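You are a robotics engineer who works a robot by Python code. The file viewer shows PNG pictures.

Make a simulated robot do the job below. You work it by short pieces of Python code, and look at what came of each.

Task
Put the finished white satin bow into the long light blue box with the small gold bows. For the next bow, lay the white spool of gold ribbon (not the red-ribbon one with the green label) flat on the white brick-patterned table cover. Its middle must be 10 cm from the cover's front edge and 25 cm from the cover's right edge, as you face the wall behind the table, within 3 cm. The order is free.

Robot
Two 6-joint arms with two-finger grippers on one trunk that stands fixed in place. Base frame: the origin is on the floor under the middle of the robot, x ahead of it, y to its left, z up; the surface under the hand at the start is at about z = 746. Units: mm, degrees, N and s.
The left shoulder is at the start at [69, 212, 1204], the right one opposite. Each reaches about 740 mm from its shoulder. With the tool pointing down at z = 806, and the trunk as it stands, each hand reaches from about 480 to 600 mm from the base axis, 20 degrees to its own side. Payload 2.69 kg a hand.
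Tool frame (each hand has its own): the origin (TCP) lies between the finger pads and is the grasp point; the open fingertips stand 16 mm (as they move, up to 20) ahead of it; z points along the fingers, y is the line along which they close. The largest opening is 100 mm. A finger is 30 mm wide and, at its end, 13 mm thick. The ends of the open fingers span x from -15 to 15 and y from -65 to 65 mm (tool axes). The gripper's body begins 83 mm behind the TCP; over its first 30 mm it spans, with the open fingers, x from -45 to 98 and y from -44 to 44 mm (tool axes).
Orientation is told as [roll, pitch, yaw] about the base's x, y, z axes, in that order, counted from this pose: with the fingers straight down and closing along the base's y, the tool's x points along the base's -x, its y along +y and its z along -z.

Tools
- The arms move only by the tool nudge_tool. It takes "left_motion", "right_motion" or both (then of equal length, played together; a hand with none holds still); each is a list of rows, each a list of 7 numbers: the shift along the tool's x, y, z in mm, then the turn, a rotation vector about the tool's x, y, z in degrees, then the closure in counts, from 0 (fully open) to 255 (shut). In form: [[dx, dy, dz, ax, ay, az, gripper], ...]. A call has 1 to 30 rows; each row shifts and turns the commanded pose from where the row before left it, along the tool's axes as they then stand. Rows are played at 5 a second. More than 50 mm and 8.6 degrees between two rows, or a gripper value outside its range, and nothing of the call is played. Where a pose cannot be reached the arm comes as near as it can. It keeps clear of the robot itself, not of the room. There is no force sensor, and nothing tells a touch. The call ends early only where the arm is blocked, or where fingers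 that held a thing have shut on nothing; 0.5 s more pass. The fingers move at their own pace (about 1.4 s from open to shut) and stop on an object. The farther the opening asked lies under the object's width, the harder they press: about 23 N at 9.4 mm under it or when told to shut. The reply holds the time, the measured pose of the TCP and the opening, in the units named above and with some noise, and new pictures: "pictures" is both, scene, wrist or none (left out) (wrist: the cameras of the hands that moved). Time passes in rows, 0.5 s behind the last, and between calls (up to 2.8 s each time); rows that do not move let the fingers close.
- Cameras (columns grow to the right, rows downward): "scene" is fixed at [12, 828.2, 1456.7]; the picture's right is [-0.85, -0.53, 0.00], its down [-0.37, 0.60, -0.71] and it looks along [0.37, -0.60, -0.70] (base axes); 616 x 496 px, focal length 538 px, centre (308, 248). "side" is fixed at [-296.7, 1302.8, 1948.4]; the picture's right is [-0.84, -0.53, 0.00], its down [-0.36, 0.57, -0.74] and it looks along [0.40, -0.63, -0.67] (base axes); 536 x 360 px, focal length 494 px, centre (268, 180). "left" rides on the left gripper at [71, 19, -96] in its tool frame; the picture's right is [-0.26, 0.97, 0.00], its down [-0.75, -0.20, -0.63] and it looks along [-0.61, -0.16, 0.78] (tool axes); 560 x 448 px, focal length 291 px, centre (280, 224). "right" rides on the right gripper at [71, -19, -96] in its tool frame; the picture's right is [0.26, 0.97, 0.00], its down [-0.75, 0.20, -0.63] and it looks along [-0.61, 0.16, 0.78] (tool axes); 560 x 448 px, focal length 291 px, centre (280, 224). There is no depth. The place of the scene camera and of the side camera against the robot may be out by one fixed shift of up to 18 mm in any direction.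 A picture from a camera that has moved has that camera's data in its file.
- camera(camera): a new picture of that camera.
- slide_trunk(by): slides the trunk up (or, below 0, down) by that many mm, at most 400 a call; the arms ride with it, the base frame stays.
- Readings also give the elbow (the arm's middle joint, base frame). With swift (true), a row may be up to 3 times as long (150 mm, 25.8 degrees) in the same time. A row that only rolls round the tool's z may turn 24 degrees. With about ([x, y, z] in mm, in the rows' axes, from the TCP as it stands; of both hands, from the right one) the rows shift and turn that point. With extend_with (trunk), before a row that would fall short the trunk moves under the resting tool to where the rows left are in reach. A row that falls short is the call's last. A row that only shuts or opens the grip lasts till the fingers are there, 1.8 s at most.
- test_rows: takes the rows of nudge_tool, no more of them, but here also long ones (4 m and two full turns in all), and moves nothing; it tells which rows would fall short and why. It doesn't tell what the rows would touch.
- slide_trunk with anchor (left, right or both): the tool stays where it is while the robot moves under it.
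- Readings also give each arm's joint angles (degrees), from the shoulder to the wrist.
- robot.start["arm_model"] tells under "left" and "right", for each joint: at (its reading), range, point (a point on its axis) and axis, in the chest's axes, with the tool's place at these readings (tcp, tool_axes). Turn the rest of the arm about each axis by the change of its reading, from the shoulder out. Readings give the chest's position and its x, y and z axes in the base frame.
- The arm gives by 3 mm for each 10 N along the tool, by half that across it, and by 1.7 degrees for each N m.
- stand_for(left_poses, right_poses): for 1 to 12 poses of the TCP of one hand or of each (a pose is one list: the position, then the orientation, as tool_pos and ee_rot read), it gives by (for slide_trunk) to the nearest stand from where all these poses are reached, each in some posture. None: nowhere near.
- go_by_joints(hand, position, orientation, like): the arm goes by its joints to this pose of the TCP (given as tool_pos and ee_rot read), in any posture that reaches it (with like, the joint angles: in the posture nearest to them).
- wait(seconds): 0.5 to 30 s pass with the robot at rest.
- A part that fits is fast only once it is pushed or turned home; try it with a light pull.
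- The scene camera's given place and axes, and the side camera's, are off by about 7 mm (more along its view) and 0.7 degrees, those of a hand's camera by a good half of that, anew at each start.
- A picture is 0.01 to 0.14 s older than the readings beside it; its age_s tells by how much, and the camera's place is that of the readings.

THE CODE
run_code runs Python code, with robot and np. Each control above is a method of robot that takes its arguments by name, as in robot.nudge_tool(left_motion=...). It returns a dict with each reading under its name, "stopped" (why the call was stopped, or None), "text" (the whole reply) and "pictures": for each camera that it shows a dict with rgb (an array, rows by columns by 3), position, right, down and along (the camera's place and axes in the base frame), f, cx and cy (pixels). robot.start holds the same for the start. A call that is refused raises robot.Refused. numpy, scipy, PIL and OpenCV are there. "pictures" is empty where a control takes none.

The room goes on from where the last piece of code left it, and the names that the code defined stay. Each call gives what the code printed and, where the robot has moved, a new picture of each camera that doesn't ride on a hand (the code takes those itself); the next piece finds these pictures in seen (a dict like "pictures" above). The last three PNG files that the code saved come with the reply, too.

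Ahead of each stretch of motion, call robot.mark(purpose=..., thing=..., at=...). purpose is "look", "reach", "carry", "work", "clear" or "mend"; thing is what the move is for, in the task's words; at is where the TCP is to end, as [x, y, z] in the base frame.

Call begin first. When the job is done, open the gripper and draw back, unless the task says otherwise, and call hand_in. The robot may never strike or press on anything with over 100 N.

Request:
begin()

```text
The code runs in /workdir/runs/start0.
time_s: 0.0
left_tool_pos: [262.3, 276.6, 1095.2]
left_ee_rot: [0.0, 0.0, 0.0]
left_width: 100.1
left_joint angles: [-1.9, 133.2, 0.0, 131.9, -56.2, 61.3, -146.8]
left_elbow: [100.4, 420.0, 1402.8]
right_tool_pos: [520.3, 81.2, 1055.2]
right_ee_rot: [0.1, -0.1, 0.0]
right_width: 99.5
right_joint angles: [89.4, -8.1, 0.0, 27.5, -163.9, 108.8, -148.4]
right_elbow: [348.2, -83.0, 1208.5]
trunk travel left (down, up): [-762.0, 178.0]
chest position: [-0.9, 0.6, 1203.7]
chest axes: [[1.0, 0.0, -0.0001], [0.0, 1.0, -0.0002], [0.0001, 0.0002, 1.0]]
at 0 s; pictures: scene, side
```

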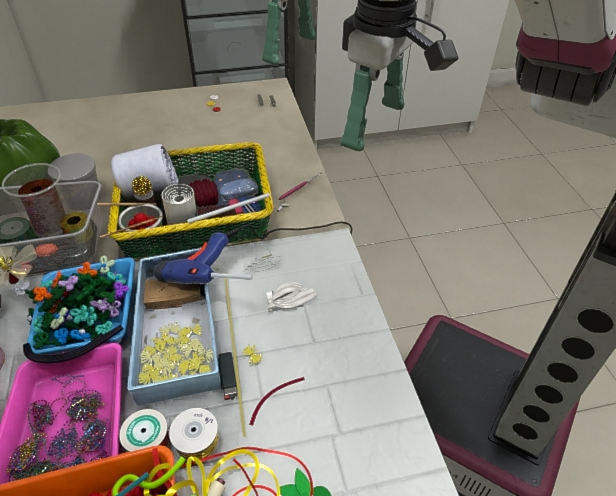

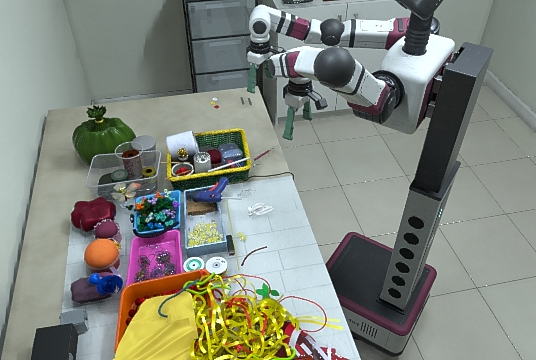

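```python
from PIL import Image
import cv2
print(robot.start.keys())
P=robot.start['pictures']
print({k:{kk:vv for kk,vv in v.items() if kk!='rgb'} for k,v in P.items()})
def save(p,name,box=None,s=2):
    im=Image.fromarray(np.asarray(p['rgb']).astype(np.uint8))
    if box: im=im.crop(box)
    im=im.resize((int(im.width*s),int(im.height*s)),Image.LANCZOS)
    im.save(name)
save(P['scene'],'a.png',(100,200,440,496),4)
L0=robot.camera(camera='left')['pictures']['left']
R0=robot.camera(camera='right')['pictures']['right']
save(L0,'l.png');save(R0,'r.png')
for p in (L0,R0): print({kk:vv for kk,vv in p.items() if kk!='rgb'})
print(robot.start['arm_model'])
```

```text
dict_keys(['stopped', 'text', 'time_s', 'left_tool_pos', 'left_ee_rot', 'left_width', 'left_joint angles', 'left_elbow', 'right_tool_pos', 'right_ee_rot', 'right_width', 'right_joint angles', 'right_elbow', 'trunk travel left (down, up)', 'chest position', 'chest axes', 'pictures', 'arm_model'])
{'scene': {'position': array([  12. ,  828.2, 1456.7]), 'right': array([-0.8503, -0.5263,  0.    ]), 'down': array([-0.3702,  0.5982, -0.7107]), 'along': array([ 0.3741, -0.6043, -0.7035]), 'f': 538.4, 'cx': 308.0, 'cy': 248.0, 'age_s': 0.11}, 'right': {'position': array([ 449.7,   62.7, 1149.9]), 'right': array([-0.2575,  0.9663,  0.0012]), 'down': array([0.7509, 0.1994, 0.6296]), 'along': array([ 0.6081,  0.163 , -0.7769]), 'f': 291.3, 'cx': 280.0, 'cy': 224.0, 'age_s': 0.109}, 'left': {'position': array([ 190.4,  295.5, 1190.6]), 'right': array([ 2.585e-01,  9.660e-01, -5.000e-04]), 'down': array([ 0.7508, -0.2006,  0.6293]), 'along': array([ 0.6078, -0.163 , -0.7772]), 'f': 291.3, 'cx': 280.0, 'cy': 224.0, 'age_s': 0.075}, 'side': {'position': array([-296.7, 1302.8, 1948.4]), 'right': array([-0.845 , -0.5347,  0.    ]),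 'down': array([-0.3596,  0.5682, -0.7402]), 'along': array([ 0.3958, -0.6255, -0.6724]), 'f': 494.5, 'cx': 268.0, 'cy': 180.0, 'age_s': 0.081}}
{'position': array([ 190.4,  295.5, 1190.6]), 'right': array([ 2.585e-01,  9.660e-01, -5.000e-04]), 'down': array([ 0.7508, -0.2006,  0.6293]), 'along': array([ 0.6078, -0.163 , -0.7772]), 'f': 291.3, 'cx': 280.0, 'cy': 224.0, 'age_s': 0.075}
{'position': array([ 449.7,   62.7, 1149.9]), 'right': array([-0.2575,  0.9663,  0.0012]), 'down': array([0.7509, 0.1994, 0.6296]), 'along': array([ 0.6081,  0.163 , -0.7769]), 'f': 291.3, 'cx': 280.0, 'cy': 224.0, 'age_s': 0.109}
{'left': {'at': [-1.88, 133.19, 0.0, 131.94, -56.2, 61.28, -146.79], 'range': [[-66.0, 170.0], [-23.0, 147.0], [0.0, 0.0], [2.0, 144.0], [-164.0, 164.0], [-115.0, 115.0], [-172.0, 172.0]], 'point': [[69.8, 147.8, 0.1], [69.2, 212.0, 0.1], [70.4, 274.9, 59.2], [100.8, 422.0, 196.1], [174.8, 401.0, 173.4], [261.1, 276.5, 96.4], [261.1, 276.6, 41.4]], 'axis': [[0.0, -0.9553, -0.2957], [0.9995, 0.0097, -0.0312], [0.0, 0.0, 0.0], [-0.0294, 0.6844, -0.7285], [-0.7339, 0.48, 0.4806], [0.5476, 0.8368, 0.0005], [-0.0003, -0.0004, 1.0]], 'slides': [False, False, False, False, False, False, False], 'tcp': [261.1, 276.6, -108.6], 'tool_axes': [[-1.0, -0.0002, -0.0003], [-0.0002, 1.0, 0.0004], [0.0003, 0.0004, -1.0]]}, 'right': {'at': [89.4, -8.06, 0.0, 27.53, -163.87, 108.78, -148.45], 'range': [[-66.0, 170.0], [-23.0, 147.0], [0.0, 0.0], [2.0, 144.0], [-164.0, 164.0], [-115.0, 115.0], [-172.0, 172.0]], 'point': [[69.8, -148.2, 0.0], [88.8, -206.9, 18.0], [166.8, -172.0, 6.3], [349.3, -82.4, 5.5], [421.3, -47.1, 4.7], [520.6, 80.6, 56.3], [520.6, 80.6, 1.3]], 'axis': [[0.0, -0.9554, 0.2953], [-0.0103, -0.2953, -0.9553], [0.0, 0.0, 0.0], [0.4265, -0.8655, 0.263], [0.8068, 0.4954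, 0.322], [-0.5233, 0.8522, 0.0001], [0.0, 0.0001, -1.0]], 'slides': [False, False, False, False, False, False, False], 'tcp': [520.6, 80.7, -148.7], 'tool_axes': [[-1.0, 0.0, 0.0], [0.0, 1.0, 0.0001], [0.0, 0.0001, -1.0]]}}
at 0 s; pictures: a.png, l.png, r.png
```

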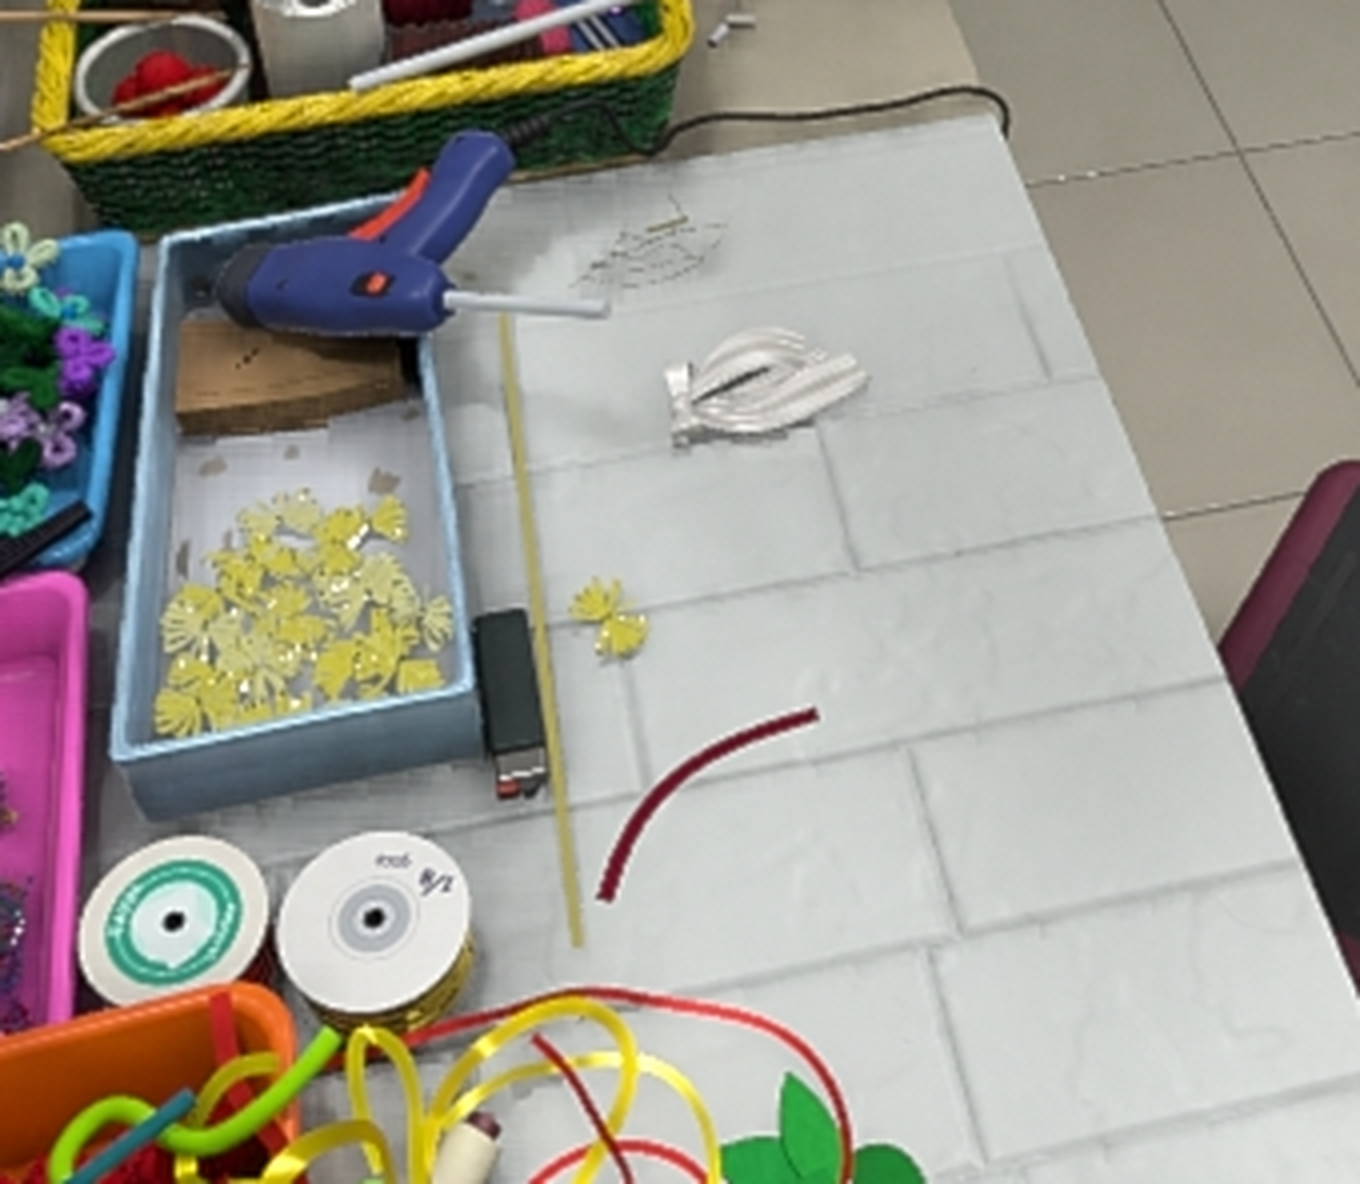

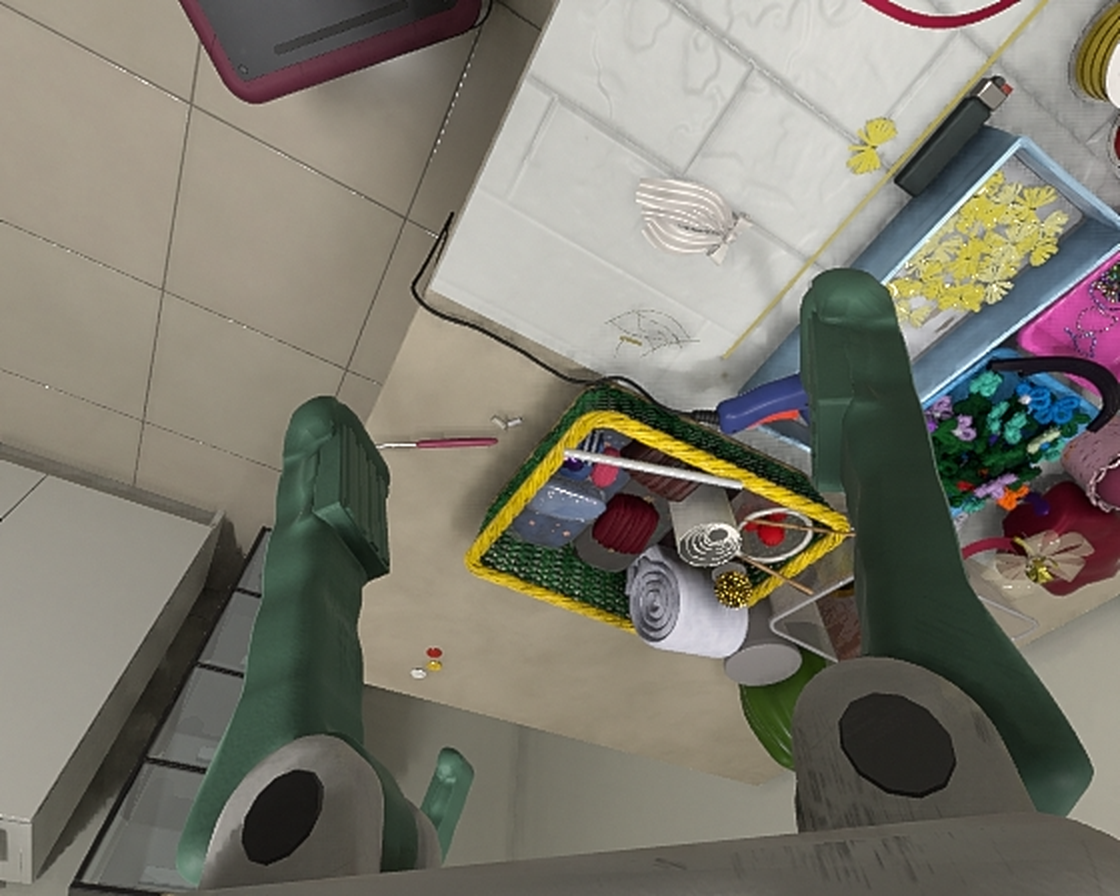

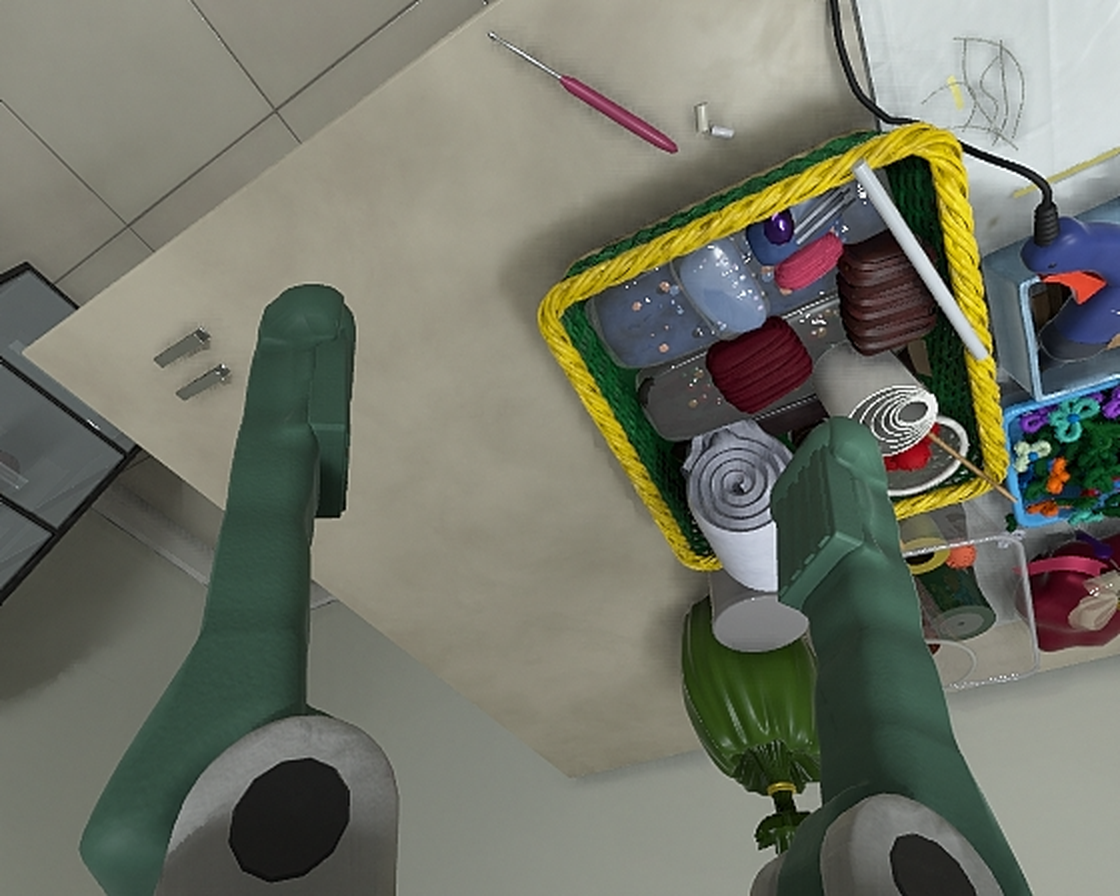

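```python
S0=P['scene'];D0=P['side']
def ray(p,u,v):
    d=np.array(p['along'])+(u-p['cx'])/p['f']*np.array(p['right'])+(v-p['cy'])/p['f']*np.array(p['down'])
    return np.array(p['position'],float),d/np.linalg.norm(d)
def onz(p,u,v,z=746):
    o,d=ray(p,u,v); return o+d*(z-o[2])/d[2]
def proj(p,X):
    d=np.array(X,float)-p['position']; z=d@p['along']
    return np.array([p['cx']+p['f']*(d@p['right'])/z,p['cy']+p['f']*(d@p['down'])/z])
def tri(*obs):
    A=np.zeros((3,3));b=np.zeros(3)
    for p,u,v in obs:
        o,d=ray(p,u,v);M=np.eye(3)-np.outer(d,d);A+=M;b+=M@o
    X=np.linalg.solve(A,b)
    return X.round(1),[ (proj(p,X)-[u,v]).round(1) for p,u,v in obs]
np.set_printoptions(suppress=True,precision=1)
sa=lambda x,y:(100+x/4,200+y/4)
print('corner',onz(S0,*sa(997,116)),onz(L0,430/2,287/2),tri((S0,*sa(997,116)),(L0,215,143.5)))
print('front edge S',[onz(S0,*sa(*q)) for q in [(1040,240),(1160,520),(1290,860),(1355,1010)]])
print('front edge L',[onz(L0,q[0]/2,q[1]/2) for q in [(430,287),(490,150),(555,3)]])
print('right edge S',[onz(S0,*sa(*q)) for q in [(997,116),(800,143),(520,186)]])
print('right edge L',[onz(L0,q[0]/2,q[1]/2) for q in [(430,287),(520,333),(600,375)]])
print('right edge R',[onz(R0,q[0]/2,q[1]/2) for q in [(856,3),(877,110)]])
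print('bow',onz(S0,*sa(770,385),752),onz(L0,690/2,218/2,752))
print('goldbow',tri((S0,*sa(610,618)),(L0,872/2,146/2)))
print('box corner',tri((S0,*sa(470,690)),(L0,1022/2,140/2)))
print('spool',onz(S0,*sa(374,918),780))
save(D0,'a.png',(130,150,380,360),5)
save(L0,'l.png',(280,50,420,170),8)
save(S0,'r.png',(100,380,260,496),8)
```

```text
corner [349.3 130.8 746. ] [350.6 144.4 746. ] (array([341.1, 151.6, 767.4]), [array([-0.9, -0.4]), array([-0.5, -1.1])])
front edge S [array([292.3, 194.1, 746. ]), array([176.8, 308.7, 746. ]), array([ 72.3, 420. , 746. ]), array([ 31.7, 459.6, 746. ])]
front edge L [array([350.6, 144.4, 746. ]), array([268.4, 224.1, 746. ]), array([201.7, 289.1, 746. ])]
right edge S [array([349.3, 130.8, 746. ]), array([420.6, 197.4, 746. ]), array([516.8, 291.5, 746. ])]
right edge L [array([350.6, 144.4, 746. ]), array([408.3, 201.9, 746. ]), array([466.4, 258.3, 746. ])]
right edge R [array([418.8, 223.9, 746. ]), array([461.1, 265.5, 746. ])]
bow [347.6 336.3 752. ] [348.2 351.8 752. ]
goldbow (array([330. , 473.4, 763. ]), [array([0.6, 0.4]), array([0.2, 0.9])])
box corner (array([336.5, 543.6, 802.4]), [array([0.4, 0.3]), array([0.1, 0.6])])
spool [320.6 619.6 780. ]
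at 0 s; pictures: a.png, l.png, r.png
```

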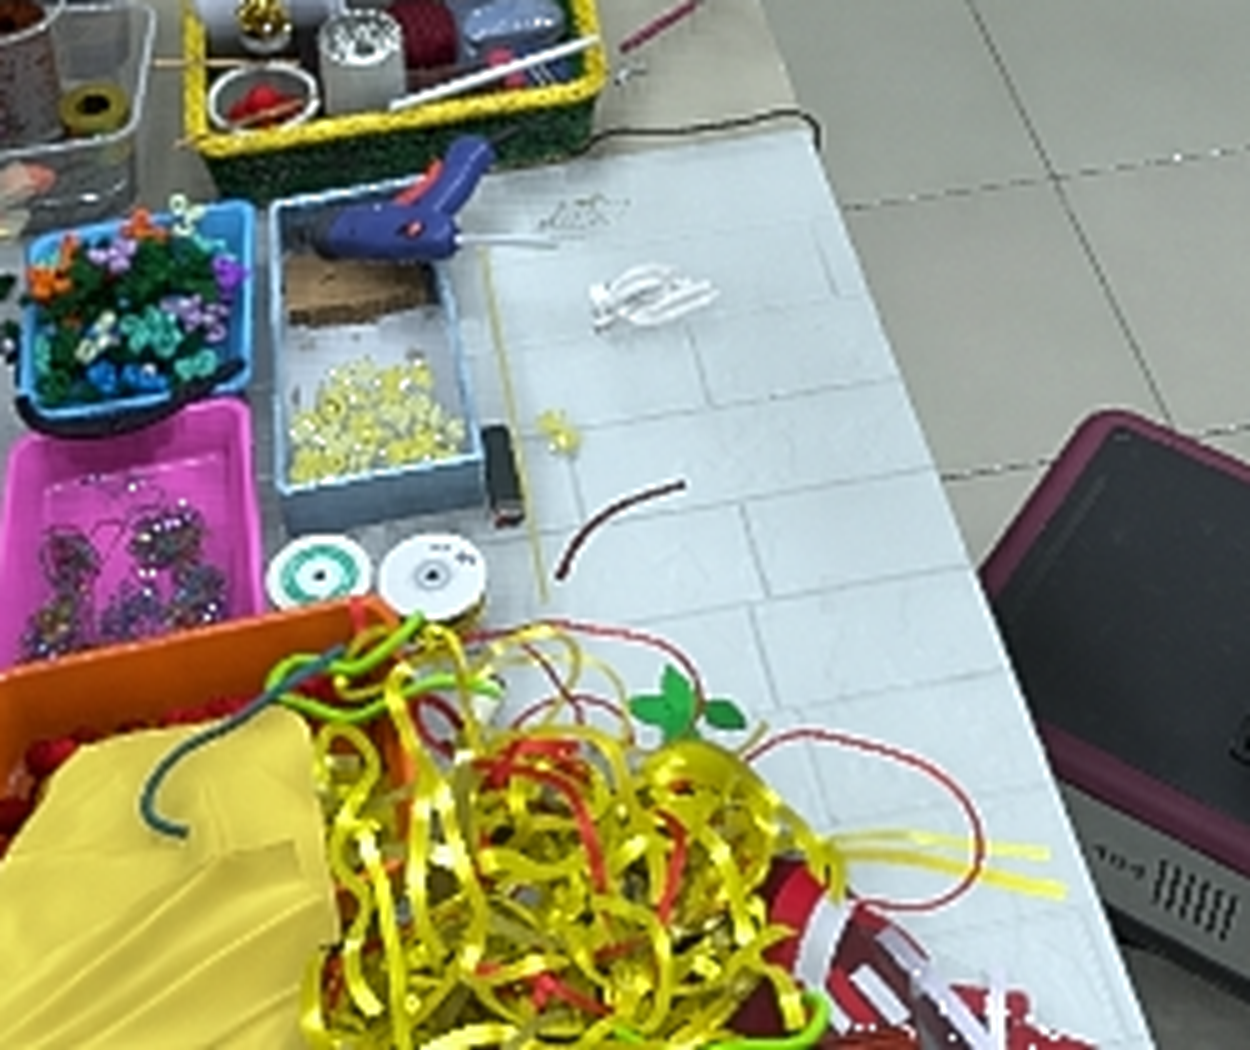

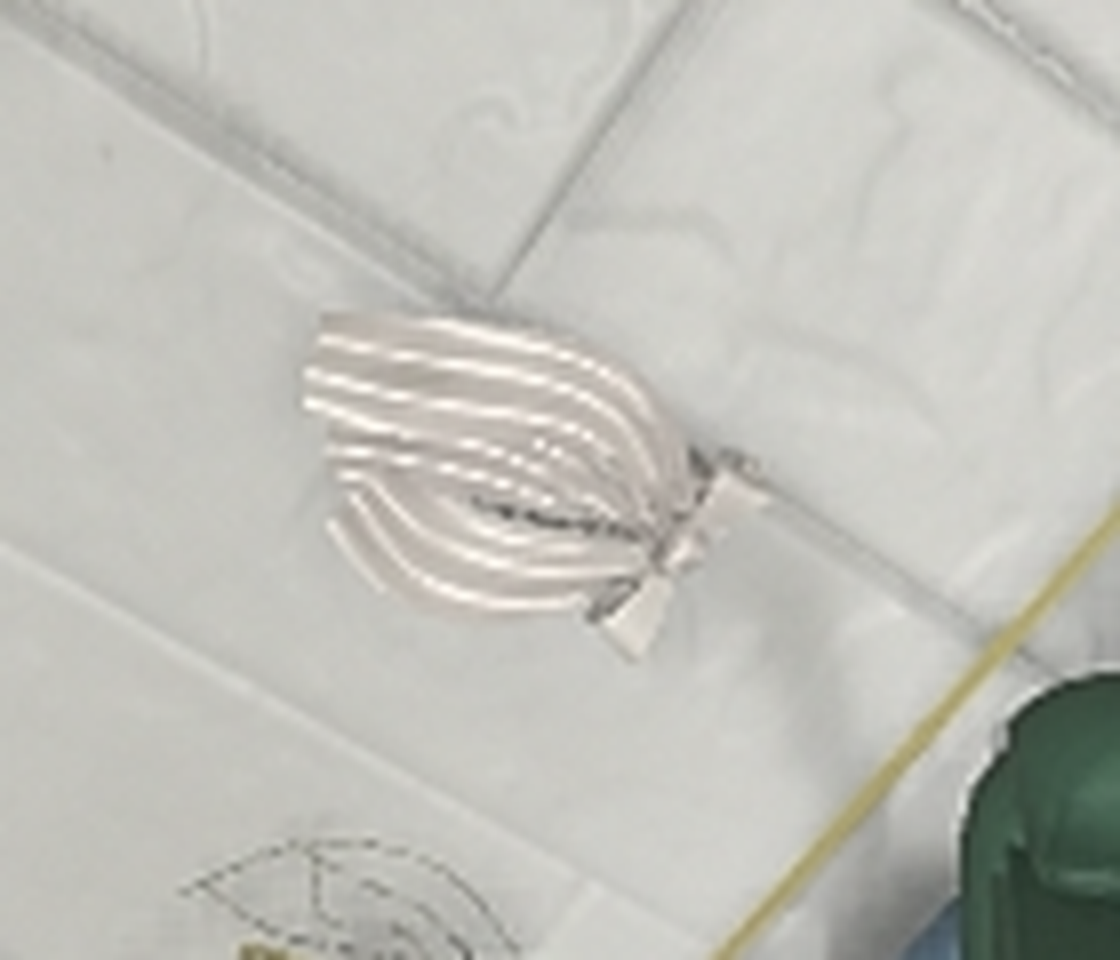

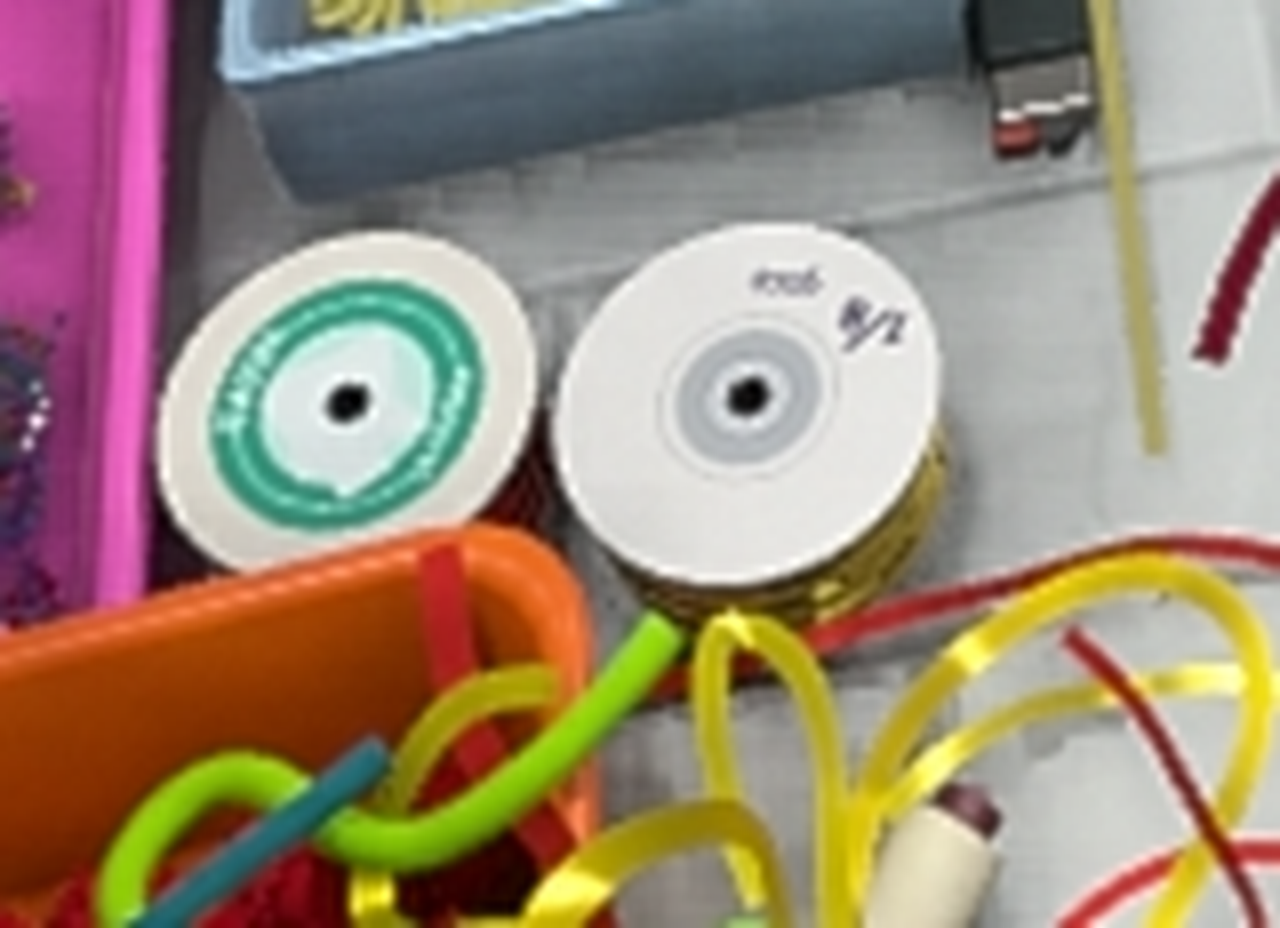

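```python
def ortho(p,z,x0,x1,y0,y1,s=2,grid=50):
    # image: up=+x, left=+y
    ys=np.arange(y1,y0,-1/s);xs=np.arange(x1,x0,-1/s)
    Y,X=np.meshgrid(ys,xs)
    d=np.stack([X,Y,np.full_like(X,z)],-1)-p['position']
    zz=d@p['along']
    u=p['cx']+p['f']*(d@p['right'])/zz-0.5;v=p['cy']+p['f']*(d@p['down'])/zz-0.5
    u[zz<=0]=-10
    im=cv2.remap(np.asarray(p['rgb']).astype(np.uint8),u.astype(np.float32),v.astype(np.float32),cv2.INTER_CUBIC)
    im=np.ascontiguousarray(im)
    if grid:
        ov=im.copy()
        for x in range(int(np.ceil(x0/grid)*grid),int(x1),grid):
            r=int((x1-x)*s);cv2.line(ov,(0,r),(im.shape[1],r),(255,0,0),1)
        for y in range(int(np.ceil(y0/grid)*grid),int(y1),grid):
            c=int((y1-y)*s);cv2.line(ov,(c,0),(c,im.shape[0]),(255,0,0),1)
        im=cv2.addWeighted(ov,.3,im,.7,0)
        for x in range(int(np.ceil(x0/grid)*grid),int(x1),grid):
            cv2.putText(im,str(x),(2,int((x1-x)*s)-2),0,.45,(255,0,0),1)
        for y in range(int(np.ceil(y0/grid)*grid),int(y1),grid):
            cv2.putText(im,str(y),(int((y1-y)*s)+2,12),0,.45,(0,0,255),1)
    return im
Image.fromarray(ortho(S0,746,100,650,80,750)).save('a.png')
Image.fromarray(ortho(L0,746,100,650,80,750)).save('l.png')
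Image.fromarray(ortho(R0,746,100,650,80,750)).save('r.png')
```

```text
at 0 s; pictures: a.png, l.png, r.png
```

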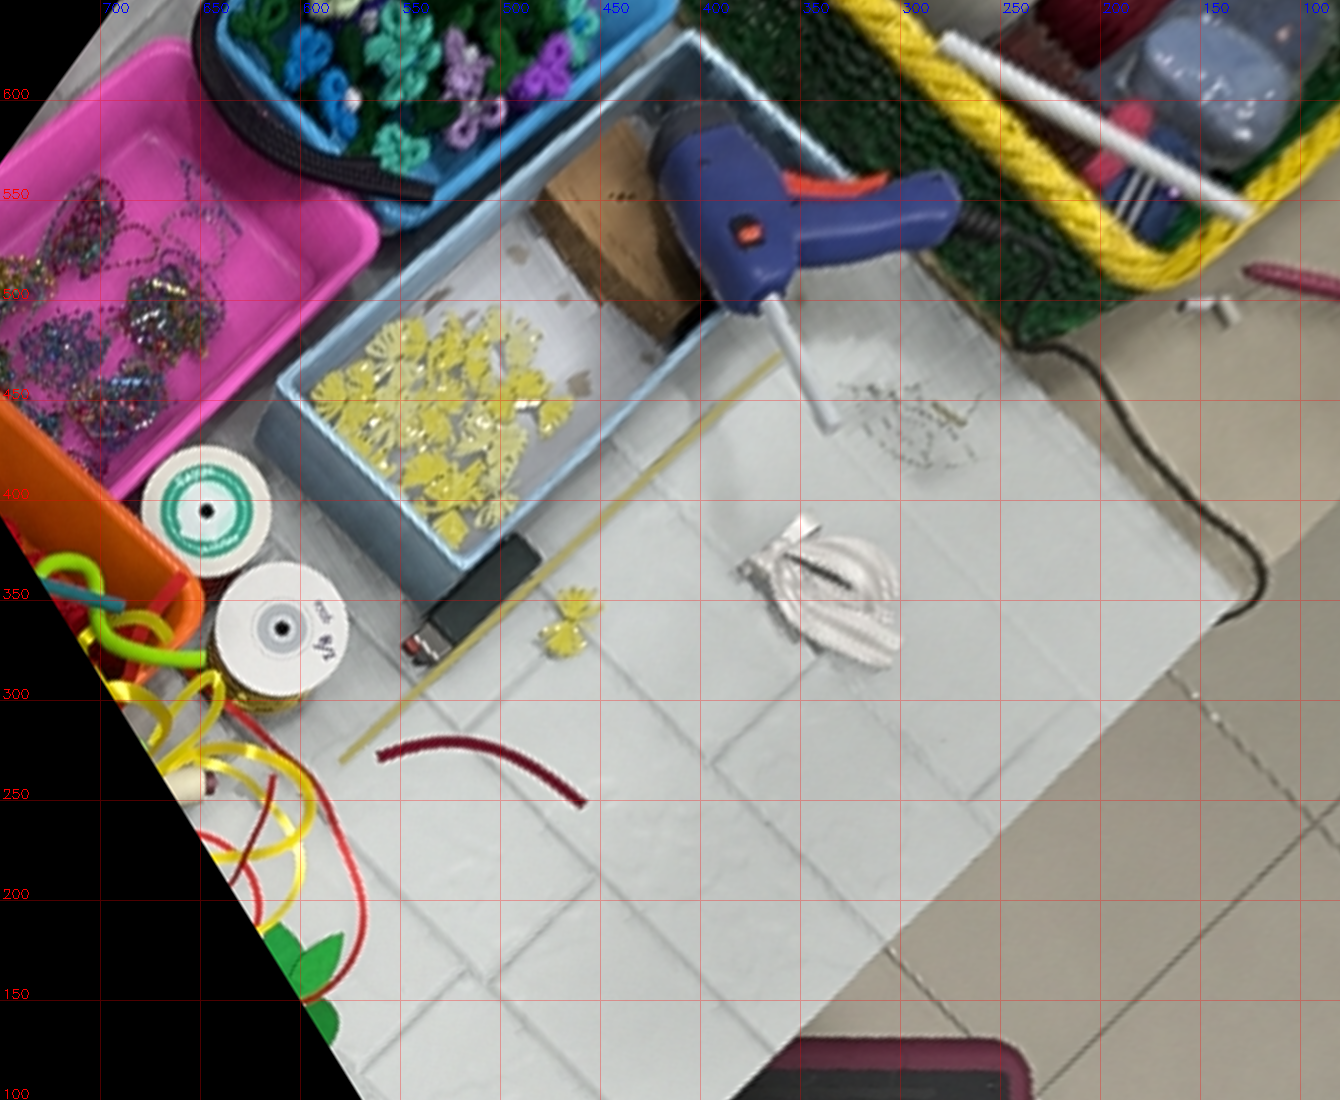

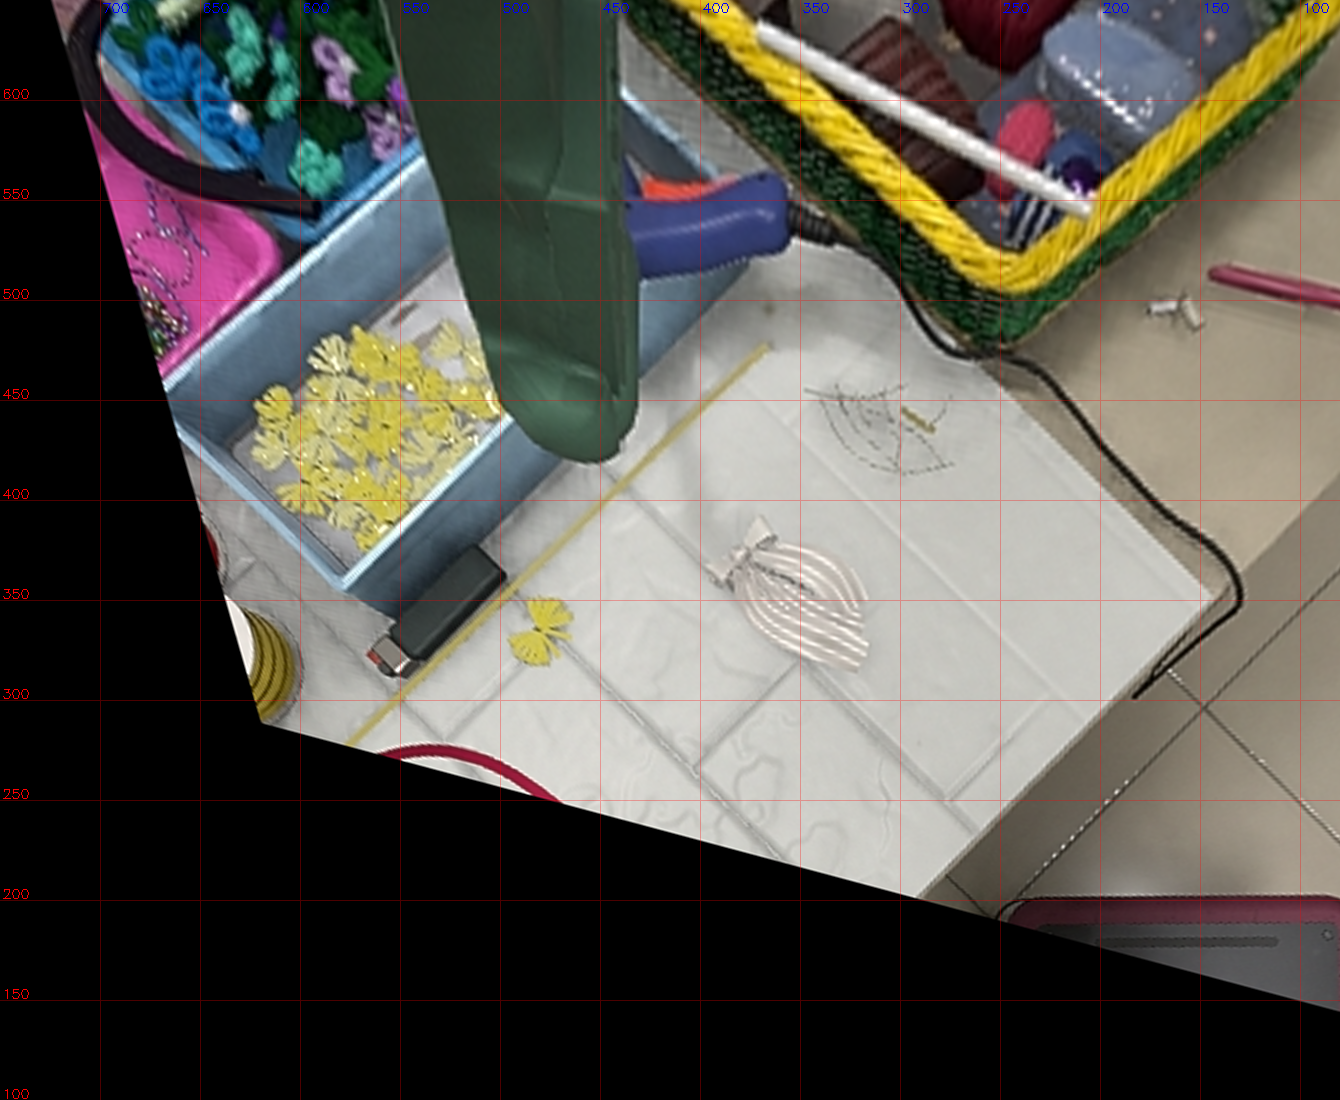

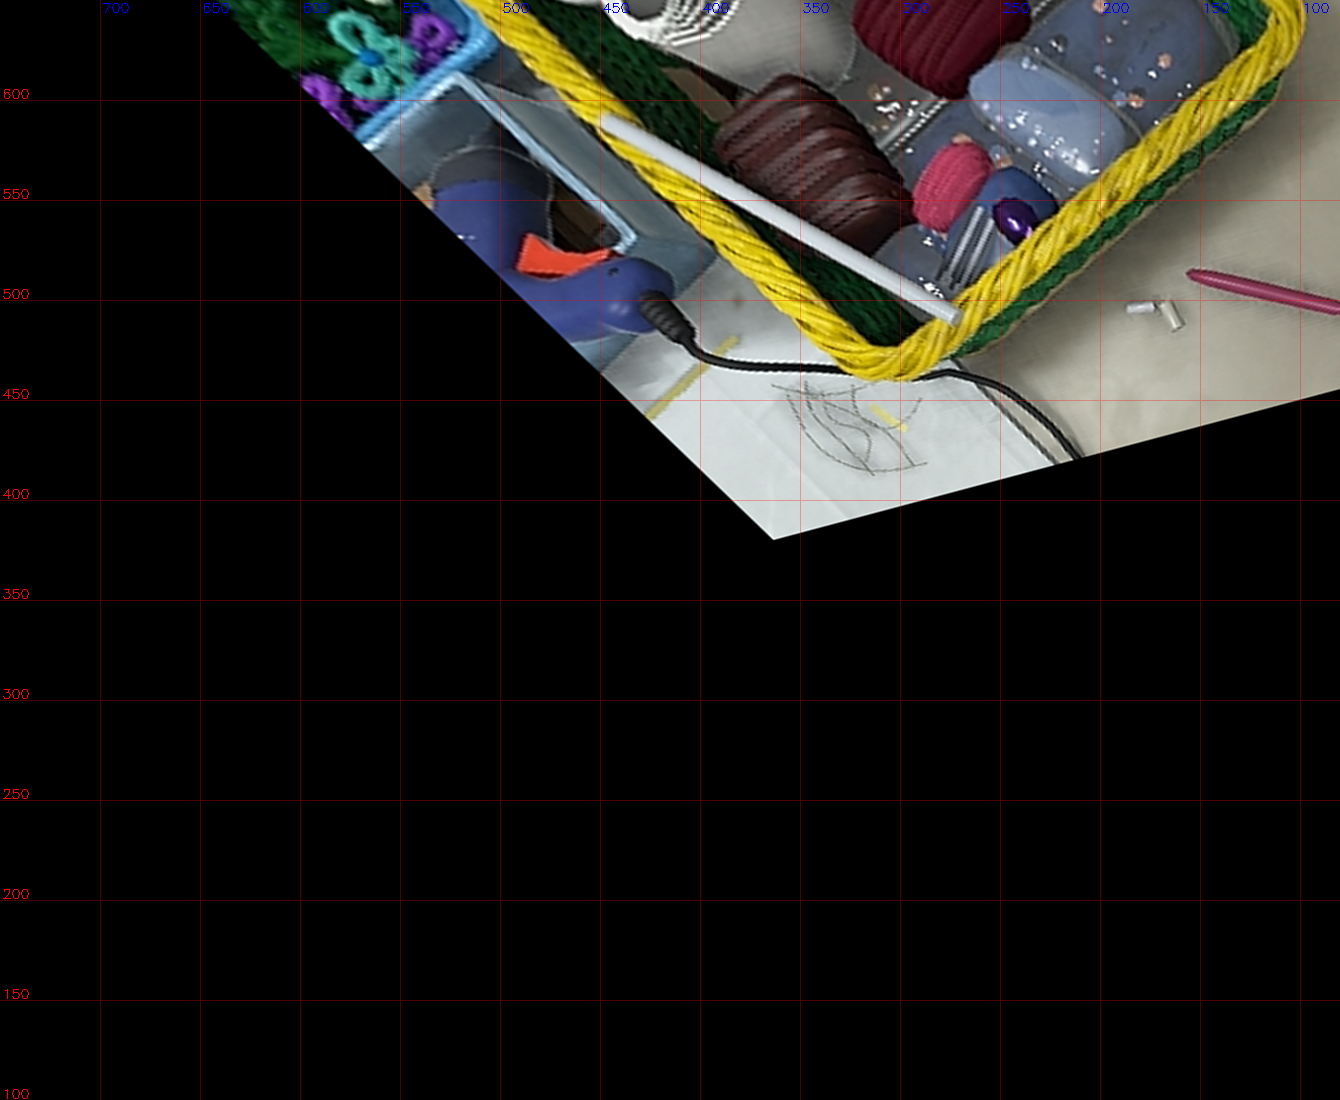

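```python
from scipy.spatial.transform import Rotation as Rot, Slerp
from scipy.interpolate import CubicSpline
RD=np.diag([-1.,1,-1])
def Rof(rpy): return Rot.from_euler('xyz',rpy,degrees=True).as_matrix()@RD
cur={'p':np.array(robot.start['left_tool_pos'],float),'R':Rof(robot.start['left_ee_rot']),'g':0}
def g_of(w): return float(np.clip((100-w)*2.55,0,255))
def rows_from(poses,gs,p=None,R=None):
    p=cur['p'] if p is None else p;R=cur['R'] if R is None else R
    rows=[]
    for (q,Q),g in zip(poses,gs):
        rows.append([*map(float,R.T@(q-p)),*map(float,Rot.from_matrix(R.T@Q).as_rotvec(degrees=True)),int(round(g))])
        p,R=q,Q
    return rows
def plan(pts,rpy,g1=None,step=32,rstep=6.5,rad=35,rot_span=(0,1),g_span=(0,1),n=None):
    # flowing path through pts (corners rounded), eased at both ends
    W=[cur['p']]+[np.array(q,float) for q in pts]
    path=[W[0]]
    for i in range(1,len(W)-1):
        a,b,c=W[i-1],W[i],W[i+1]
        r1=min(rad,np.linalg.norm(a-b)*.5);r2=min(rad,np.linalg.norm(c-b)*.5)
        s=b+(a-b)/np.linalg.norm(a-b)*r1;e=b+(c-b)/np.linalg.norm(c-b)*r2
        for t in np.linspace(0,1,15): path.append((1-t)**2*s+2*t*(1-t)*b+t*t*e)
    path.append(W[-1]);path=np.array(path)
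    L=np.r_[0,np.cumsum(np.linalg.norm(np.diff(path,axis=0),axis=1))]
    R1=Rof(rpy) if np.shape(rpy)==(3,) else rpy
    ang=np.degrees(Rot.from_matrix(cur['R'].T@R1).magnitude())
    if n is None: n=int(max(np.ceil(L[-1]/step),np.ceil(ang/rstep/(rot_span[1]-rot_span[0])),1))+2
    w=np.minimum(np.minimum(np.arange(1,n+1),np.arange(n,0,-1))/3,1);T=np.cumsum(w)/w.sum()
    sl=Slerp([0,1],Rot.from_matrix([cur['R'],R1]))
    g0=cur['g'];g1=g0 if g1 is None else g1
    sp=lambda t,s:float(np.clip((t-s[0])/(s[1]-s[0]),0,1))
    poses=[(np.array([np.interp(t*L[-1],L,path[:,k]) for k in range(3)]),sl(sp(t,rot_span)).as_matrix()) for t in T]
    gs=[g0+(g1-g0)*sp(t,g_span) for t in T]
    return poses,gs
LOG=[]
def play(poses,gs,pictures='wrist'):
    r=robot.nudge_tool(left_motion=rows_from(poses,gs),pictures=pictures)
    cur['p'],cur['R']=poses[-1];cur['g']=gs[-1]
    LOG.append(r)
    print('stopped',r['stopped'],'t',r['time_s'],'cmd',cur['p'],'pos',r['left_tool_pos'],r['left_ee_rot'],'w',r['left_width'],'q',r['left_joint angles'],'chest',r.get('chest position'))
    return r
def cam(n): return robot.camera(camera=n)['pictures'][n]
key=[([350,352,890],45),([350,352,768],45),([350,352,860],45),([440,500,860],45),([440,500,785],45),([440,500,870],45),([320,632,870],45),([320,632,775],45),([320,632,850],45),([244,395,850],45),([244,395,775],45)]
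poses=[(np.array(p,float),Rof([0,0,y])) for p,y in key]
print(robot.test_rows(left_motion=rows_from(poses,[0]*len(poses)))['text'])
```

```text
left hand would fall short: row 1, 2, 3, 4, 5, 6, 7, 8, 9, 10, 11 (row 1: joint 2 at its end (1 is at the shoulder); short by 107.0 mm and 20.0 degrees; another posture of the arm reaches the last pose; with extend_with the robot looks for a place from which the rows are in reach)
at 0 s; pictures: scene, side
```

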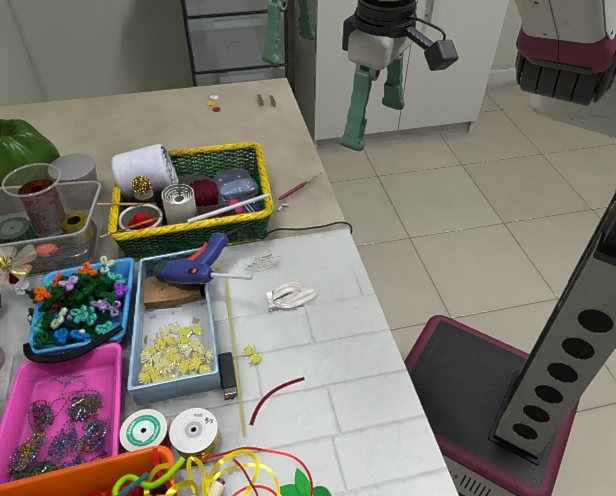

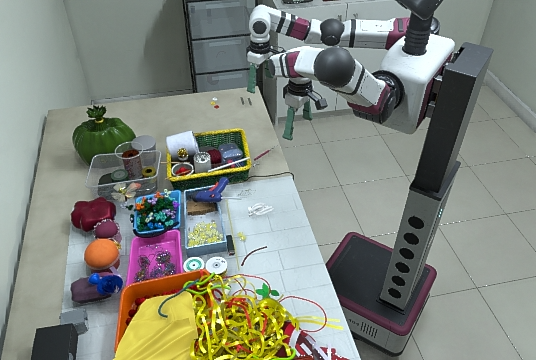

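```python
from scipy.optimize import least_squares
AM=robot.start['arm_model']
def fk(q,side='left',chest=(-0.9,0.6,1203.7),full=False):
    m=AM[side];R=np.eye(3);t=np.zeros(3);pts=[]
    for i in range(7):
        pt=np.array(m['point'][i]);pts.append(R@pt+t+chest)
        ax=np.array(m['axis'][i])
        if not ax.any(): continue
        Ri=Rot.from_rotvec(ax/np.linalg.norm(ax)*np.radians(q[i]-m['at'][i])).as_matrix()
        t=t+R@(pt-Ri@pt);R=R@Ri
    p=R@np.array(m['tcp'])+t+chest;Q=R@np.array(m['tool_axes']).T
    return (p,Q,pts) if full else (p,Q)
IDX=[0,1,3,4,5,6]
def ik(p,Q,q0,side='left',dz=0,bounded=True):
    rg=np.array(AM[side]['range'])[IDX]
    def f(x):
        q=np.zeros(7);q[IDX]=x
        a,B=fk(q,side,(-0.9,0.6,1203.7+dz))
        return np.r_[a-p,3*Rot.from_matrix(B.T@Q).as_rotvec(degrees=True)]
    x0=np.array(q0,float)[IDX]
    if bounded: s=least_squares(f,np.clip(x0,rg[:,0]+.01,rg[:,1]-.01),bounds=(rg[:,0],rg[:,1]),max_nfev=60)
    else: s=least_squares(f,x0,max_nfev=60)
    q=np.zeros(7);q[IDX]=s.x
    return q,np.linalg.norm(s.fun)
rng=np.random.default_rng(0)
def allik(p,Q,side='left',dz=0,n=25):
    rg=np.array(AM[side]['range']);out=[]
    for _ in range(n):
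        q,e=ik(p,Q,rng.uniform(rg[:,0],rg[:,1]),side,dz)
        if e<.5 and not any(np.abs(q-o).max()<2 for o in out): out.append(q)
    return out
for p,Q in [poses[i] for i in (0,1,4,7,10)]:
    print(p)
    for q in allik(p,Q): print('   ',q,fk(q,full=True)[2][3])
for dz in (0,-100,-150,-200,-250,-300):
    q=np.array(AM['left']['at']);print('dz',dz)
    for p,Q in poses:
        q,e=ik(p,Q,q,dz=dz,bounded=False);print('  ',p,q,round(e,1))
print(robot.stand_for(left_poses=[[*p,0,0,y] for p,y in key])['text'])
```

```text
[350. 352. 890.]
    [   9.2   53.8    0.   104.  -123.3  106.8 -120.4] [ 136.2  442.6 1041.4]
[350. 352. 768.]
    [   3.6   39.2    0.    89.2 -140.8   92.8 -134.5] [114.3 393.7 983. ]
    [   2.7   19.6    0.   103.9   20.4 -105.6   50.6] [110.9 308.7 934.4]
[440. 500. 785.]
    [  31.    47.9    0.    31.1 -136.4   77.4 -167.6] [ 229.8  410.7 1061. ]
    [ 28.   37.9   0.   54.1  35.1 -87.8  31.8] [ 228.4  375.6 1021.4]
[320. 632. 775.]
    [ 32.7  51.9   0.   14.5  48.4 -69.6  -1.9] [ 230.   422.6 1079. ]
    [ 24.1  52.5   0.   30.1  50.8 -74.2   5.8] [ 197.6  431.1 1060.8]
[244. 395. 775.]
    [-19.2  33.9   0.  120.9  33.2 -97.5  56.4] [ -2.  371.1 972.2]
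    [ -18.    54.3    0.   101.2 -127.1   79.5 -131.2] [  18.5  445.2 1039.4]
dz 0
   [350. 352. 890.] [ -66.2  160.2    0.   118.7   36.6    0.4 -205.1] 0.0
   [350. 352. 768.] [ -91.5  190.9    0.   102.   122.8   20.7 -266.2] 0.0
   [350. 352. 860.] [ -71.8  181.5    0.   118.8  119.3   13.5 -270.2] 0.0
   [440. 500. 860.] [ -99.7  162.4    0.    49.3   27.5   46.4 -191.4] 0.0
   [440. 500. 785.] [-123.6  169.6    0.    21.1   39.8   51.9 -187.9] 6.4
   [440. 500. 870.] [ -97.2  161.4    0.    51.3   25.4   46.2 -190.9] 0.0
   [320. 632. 870.] [-116.6  147.3    0.    38.8   39.2   55.  -213.2] 0.0
   [320. 632. 775.] [-138.4  158.2    0.    24.    60.    49.3 -214.4] 19.1
   [320. 632. 850.] [-127.   150.6    0.    27.8   46.5   59.  -211.2] 0.0
   [244. 395. 850.] [ -79.4  140.     0.   119.6   -4.2   -9.5 -186.6] 0.0
   [244. 395. 775.] [-97.3 171.8   0.   91.3 -89.4 -18.6 -72.3] 0.0
dz -100
   [350. 352. 890.] [ -44.4  147.     0.   108.1  -38.4   32.7 -136.1] 0.0
   [350. 352. 768.] [ -71.1  163.5    0.   112.    26.5    5.4 -193.3] 9.1
   [350. 352. 860.] [ -51.8  150.3    0.   108.1  -32.7   25.1 -140.9] 0.0
   [440. 500. 860.] [ -78.6  153.3    0.    58.8    6.1   51.3 -181.8] 0.0
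   [440. 500. 785.] [ -93.8  159.9    0.    53.6   22.2   46.3 -189.7] 0.0
   [440. 500. 870.] [ -76.8  152.5    0.    59.     4.1   52.5 -180.8] 0.0
   [320. 632. 870.] [ -87.2  134.     0.    48.8    6.2   57.9 -201.9] 0.0
   [320. 632. 775.] [-114.8  146.5    0.    40.3   37.6   54.6 -213.1] 0.0
   [320. 632. 850.] [ -92.6  136.3    0.    48.8   12.7   55.9 -204.8] 0.0
   [244. 395. 850.] [ -30.8  109.4    0.   117.7  -85.9   56.4 -112.7] 9.4
   [244. 395. 775.] [ -70.6  139.7    0.   111.5  -60.7    7.2 -127.6] 0.0
dz -150
   [350. 352. 890.] [ -32.4  142.1    0.   107.4  -43.5   45.7 -131.7] 0.0
   [350. 352. 768.] [ -61.8  155.1    0.   108.2  -18.8   15.  -153.1] 0.0
   [350. 352. 860.] [ -39.5  144.9    0.   108.   -41.    37.9 -133.9] 0.0
   [440. 500. 860.] [ -69.9  150.     0.    58.5   -2.7   57.7 -177.1] 0.0
   [440. 500. 785.] [ -83.4  155.3    0.    58.    11.2   49.  -184.5] 0.0
   [440. 500. 870.] [ -68.3  149.5    0.    58.2   -4.1   59.1 -176.3] 0.0
   [320. 632. 870.] [ -74.4  129.5    0.    46.9   -7.9   65.3 -195.6] 0.0
   [320. 632. 775.] [ -99.4  139.4    0.    47.8   21.    54.2 -208.3] 0.0
   [320. 632. 850.] [ -79.4  131.1    0.    48.    -2.7   62.1 -197.9] 0.0
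   [244. 395. 850.] [ -17.4  108.1    0.   117.7  -81.9   73.3 -111.4] 27.0
   [244. 395. 775.] [ -29.7  101.     0.   117.3  -92.3   59.  -113.2] 0.0
dz -200
   [350. 352. 890.] [ -21.6  139.1    0.   105.2  -44.7   58.1 -130.3] 0.0
   [350. 352. 768.] [ -49.8  149.4    0.   108.1  -34.5   27.1 -139.4] 0.0
   [350. 352. 860.] [ -27.8  140.6    0.   106.7  -44.4   50.8 -130.9] 0.0
   [440. 500. 860.] [ -62.5  148.     0.    55.8   -8.9   65.6 -174. ] 0.0
   [440. 500. 785.] [ -74.1  151.5    0.    59.     1.4   54.3 -179.3] 0.0
   [440. 500. 870.] [ -61.2  147.8    0.    55.    -9.8   67.3 -173.6] 0.0
   [320. 632. 870.] [ -63.7  127.1    0.    42.4  -18.    74.7 -192. ] 0.0
   [320. 632. 775.] [ -85.9  133.5    0.    48.8    4.7   58.6 -201.2] 0.0
   [320. 632. 850.] [ -67.5  127.8    0.    44.5  -14.6   70.8 -193.1] 0.0
   [244. 395. 850.] [  -4.1  106.8    0.   116.1  -77.4   88.7 -110.7] 37.9
   [244. 395. 775.] [ -24.1  108.8    0.   117.9  -84.    65.  -111.9] 19.1
dz -250
   [350. 352. 890.] [ -13.4  138.8    0.   101.2  -43.    68.9 -131.2] 0.0
   [350. 352. 768.] [ -37.6  144.1    0.   107.9  -41.8   39.9 -133.2] 0.0
   [350. 352. 860.] [ -18.   138.7    0.   103.8  -44.3   62.6 -130.4] 0.0
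   [440. 500. 860.] [ -57.1  147.3    0.    50.6  -12.3   74.7 -172.7] 0.0
   [440. 500. 785.] [ -66.   148.9    0.    57.5   -6.1   61.5 -175.3] 0.0
   [440. 500. 870.] [ -56.4  147.3    0.    49.2  -12.7   76.7 -172.7] 0.0
   [320. 632. 870.] [ -58.   127.5    0.    34.6  -21.9   84.9 -192. ] 0.0
   [320. 632. 775.] [ -73.2  129.1    0.    46.5   -9.1   66.2 -195.1] 0.0
   [320. 632. 850.] [ -59.4  127.     0.    38.2  -21.2   80.7 -191.5] 0.0
   [244. 395. 850.] [   8.7  105.8    0.   112.9  -73.   102.3 -110.5] 42.4
   [244. 395. 775.] [ -10.7  107.5    0.   117.1  -79.6   81.3 -111. ] 33.3
dz -300
   [350. 352. 890.] [  -8.1  141.     0.    95.2  -39.4   78.2 -134.1] 0.0
   [350. 352. 768.] [ -26.1  140.2    0.   106.4  -44.6   52.8 -130.7] 0.0
   [350. 352. 860.] [ -10.9  139.4    0.    99.   -41.7   72.8 -132.2] 0.0
   [440. 500. 860.] [ -54.8  148.     0.    41.6  -13.    85.2 -173.3] 0.0
   [440. 500. 785.] [ -59.5  147.5    0.    53.6  -10.9   70.  -173.1] 0.0
   [440. 500. 870.] [ -55.   148.3    0.    39.1  -12.7   87.6 -173.7] 0.0
   [320. 632. 870.] [ -64.9  130.6    0.    18.   -14.9   98.3 -196.5] 0.0
   [320. 632. 775.] [ -62.8  127.1    0.    41.8  -18.7   75.7 -191.9] 0.0
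   [320. 632. 850.] [ -59.2  129.     0.    27.   -20.1   91.9 -193.9] 0.0
   [244. 395. 850.] [  20.9  105.2    0.   108.2  -69.2  113.9 -110.8] 40.1
   [244. 395. 775.] [   2.4  106.3    0.   114.7  -75.1   95.7 -110.5] 41.0
by: None
at 0 s; pictures: scene, side
```

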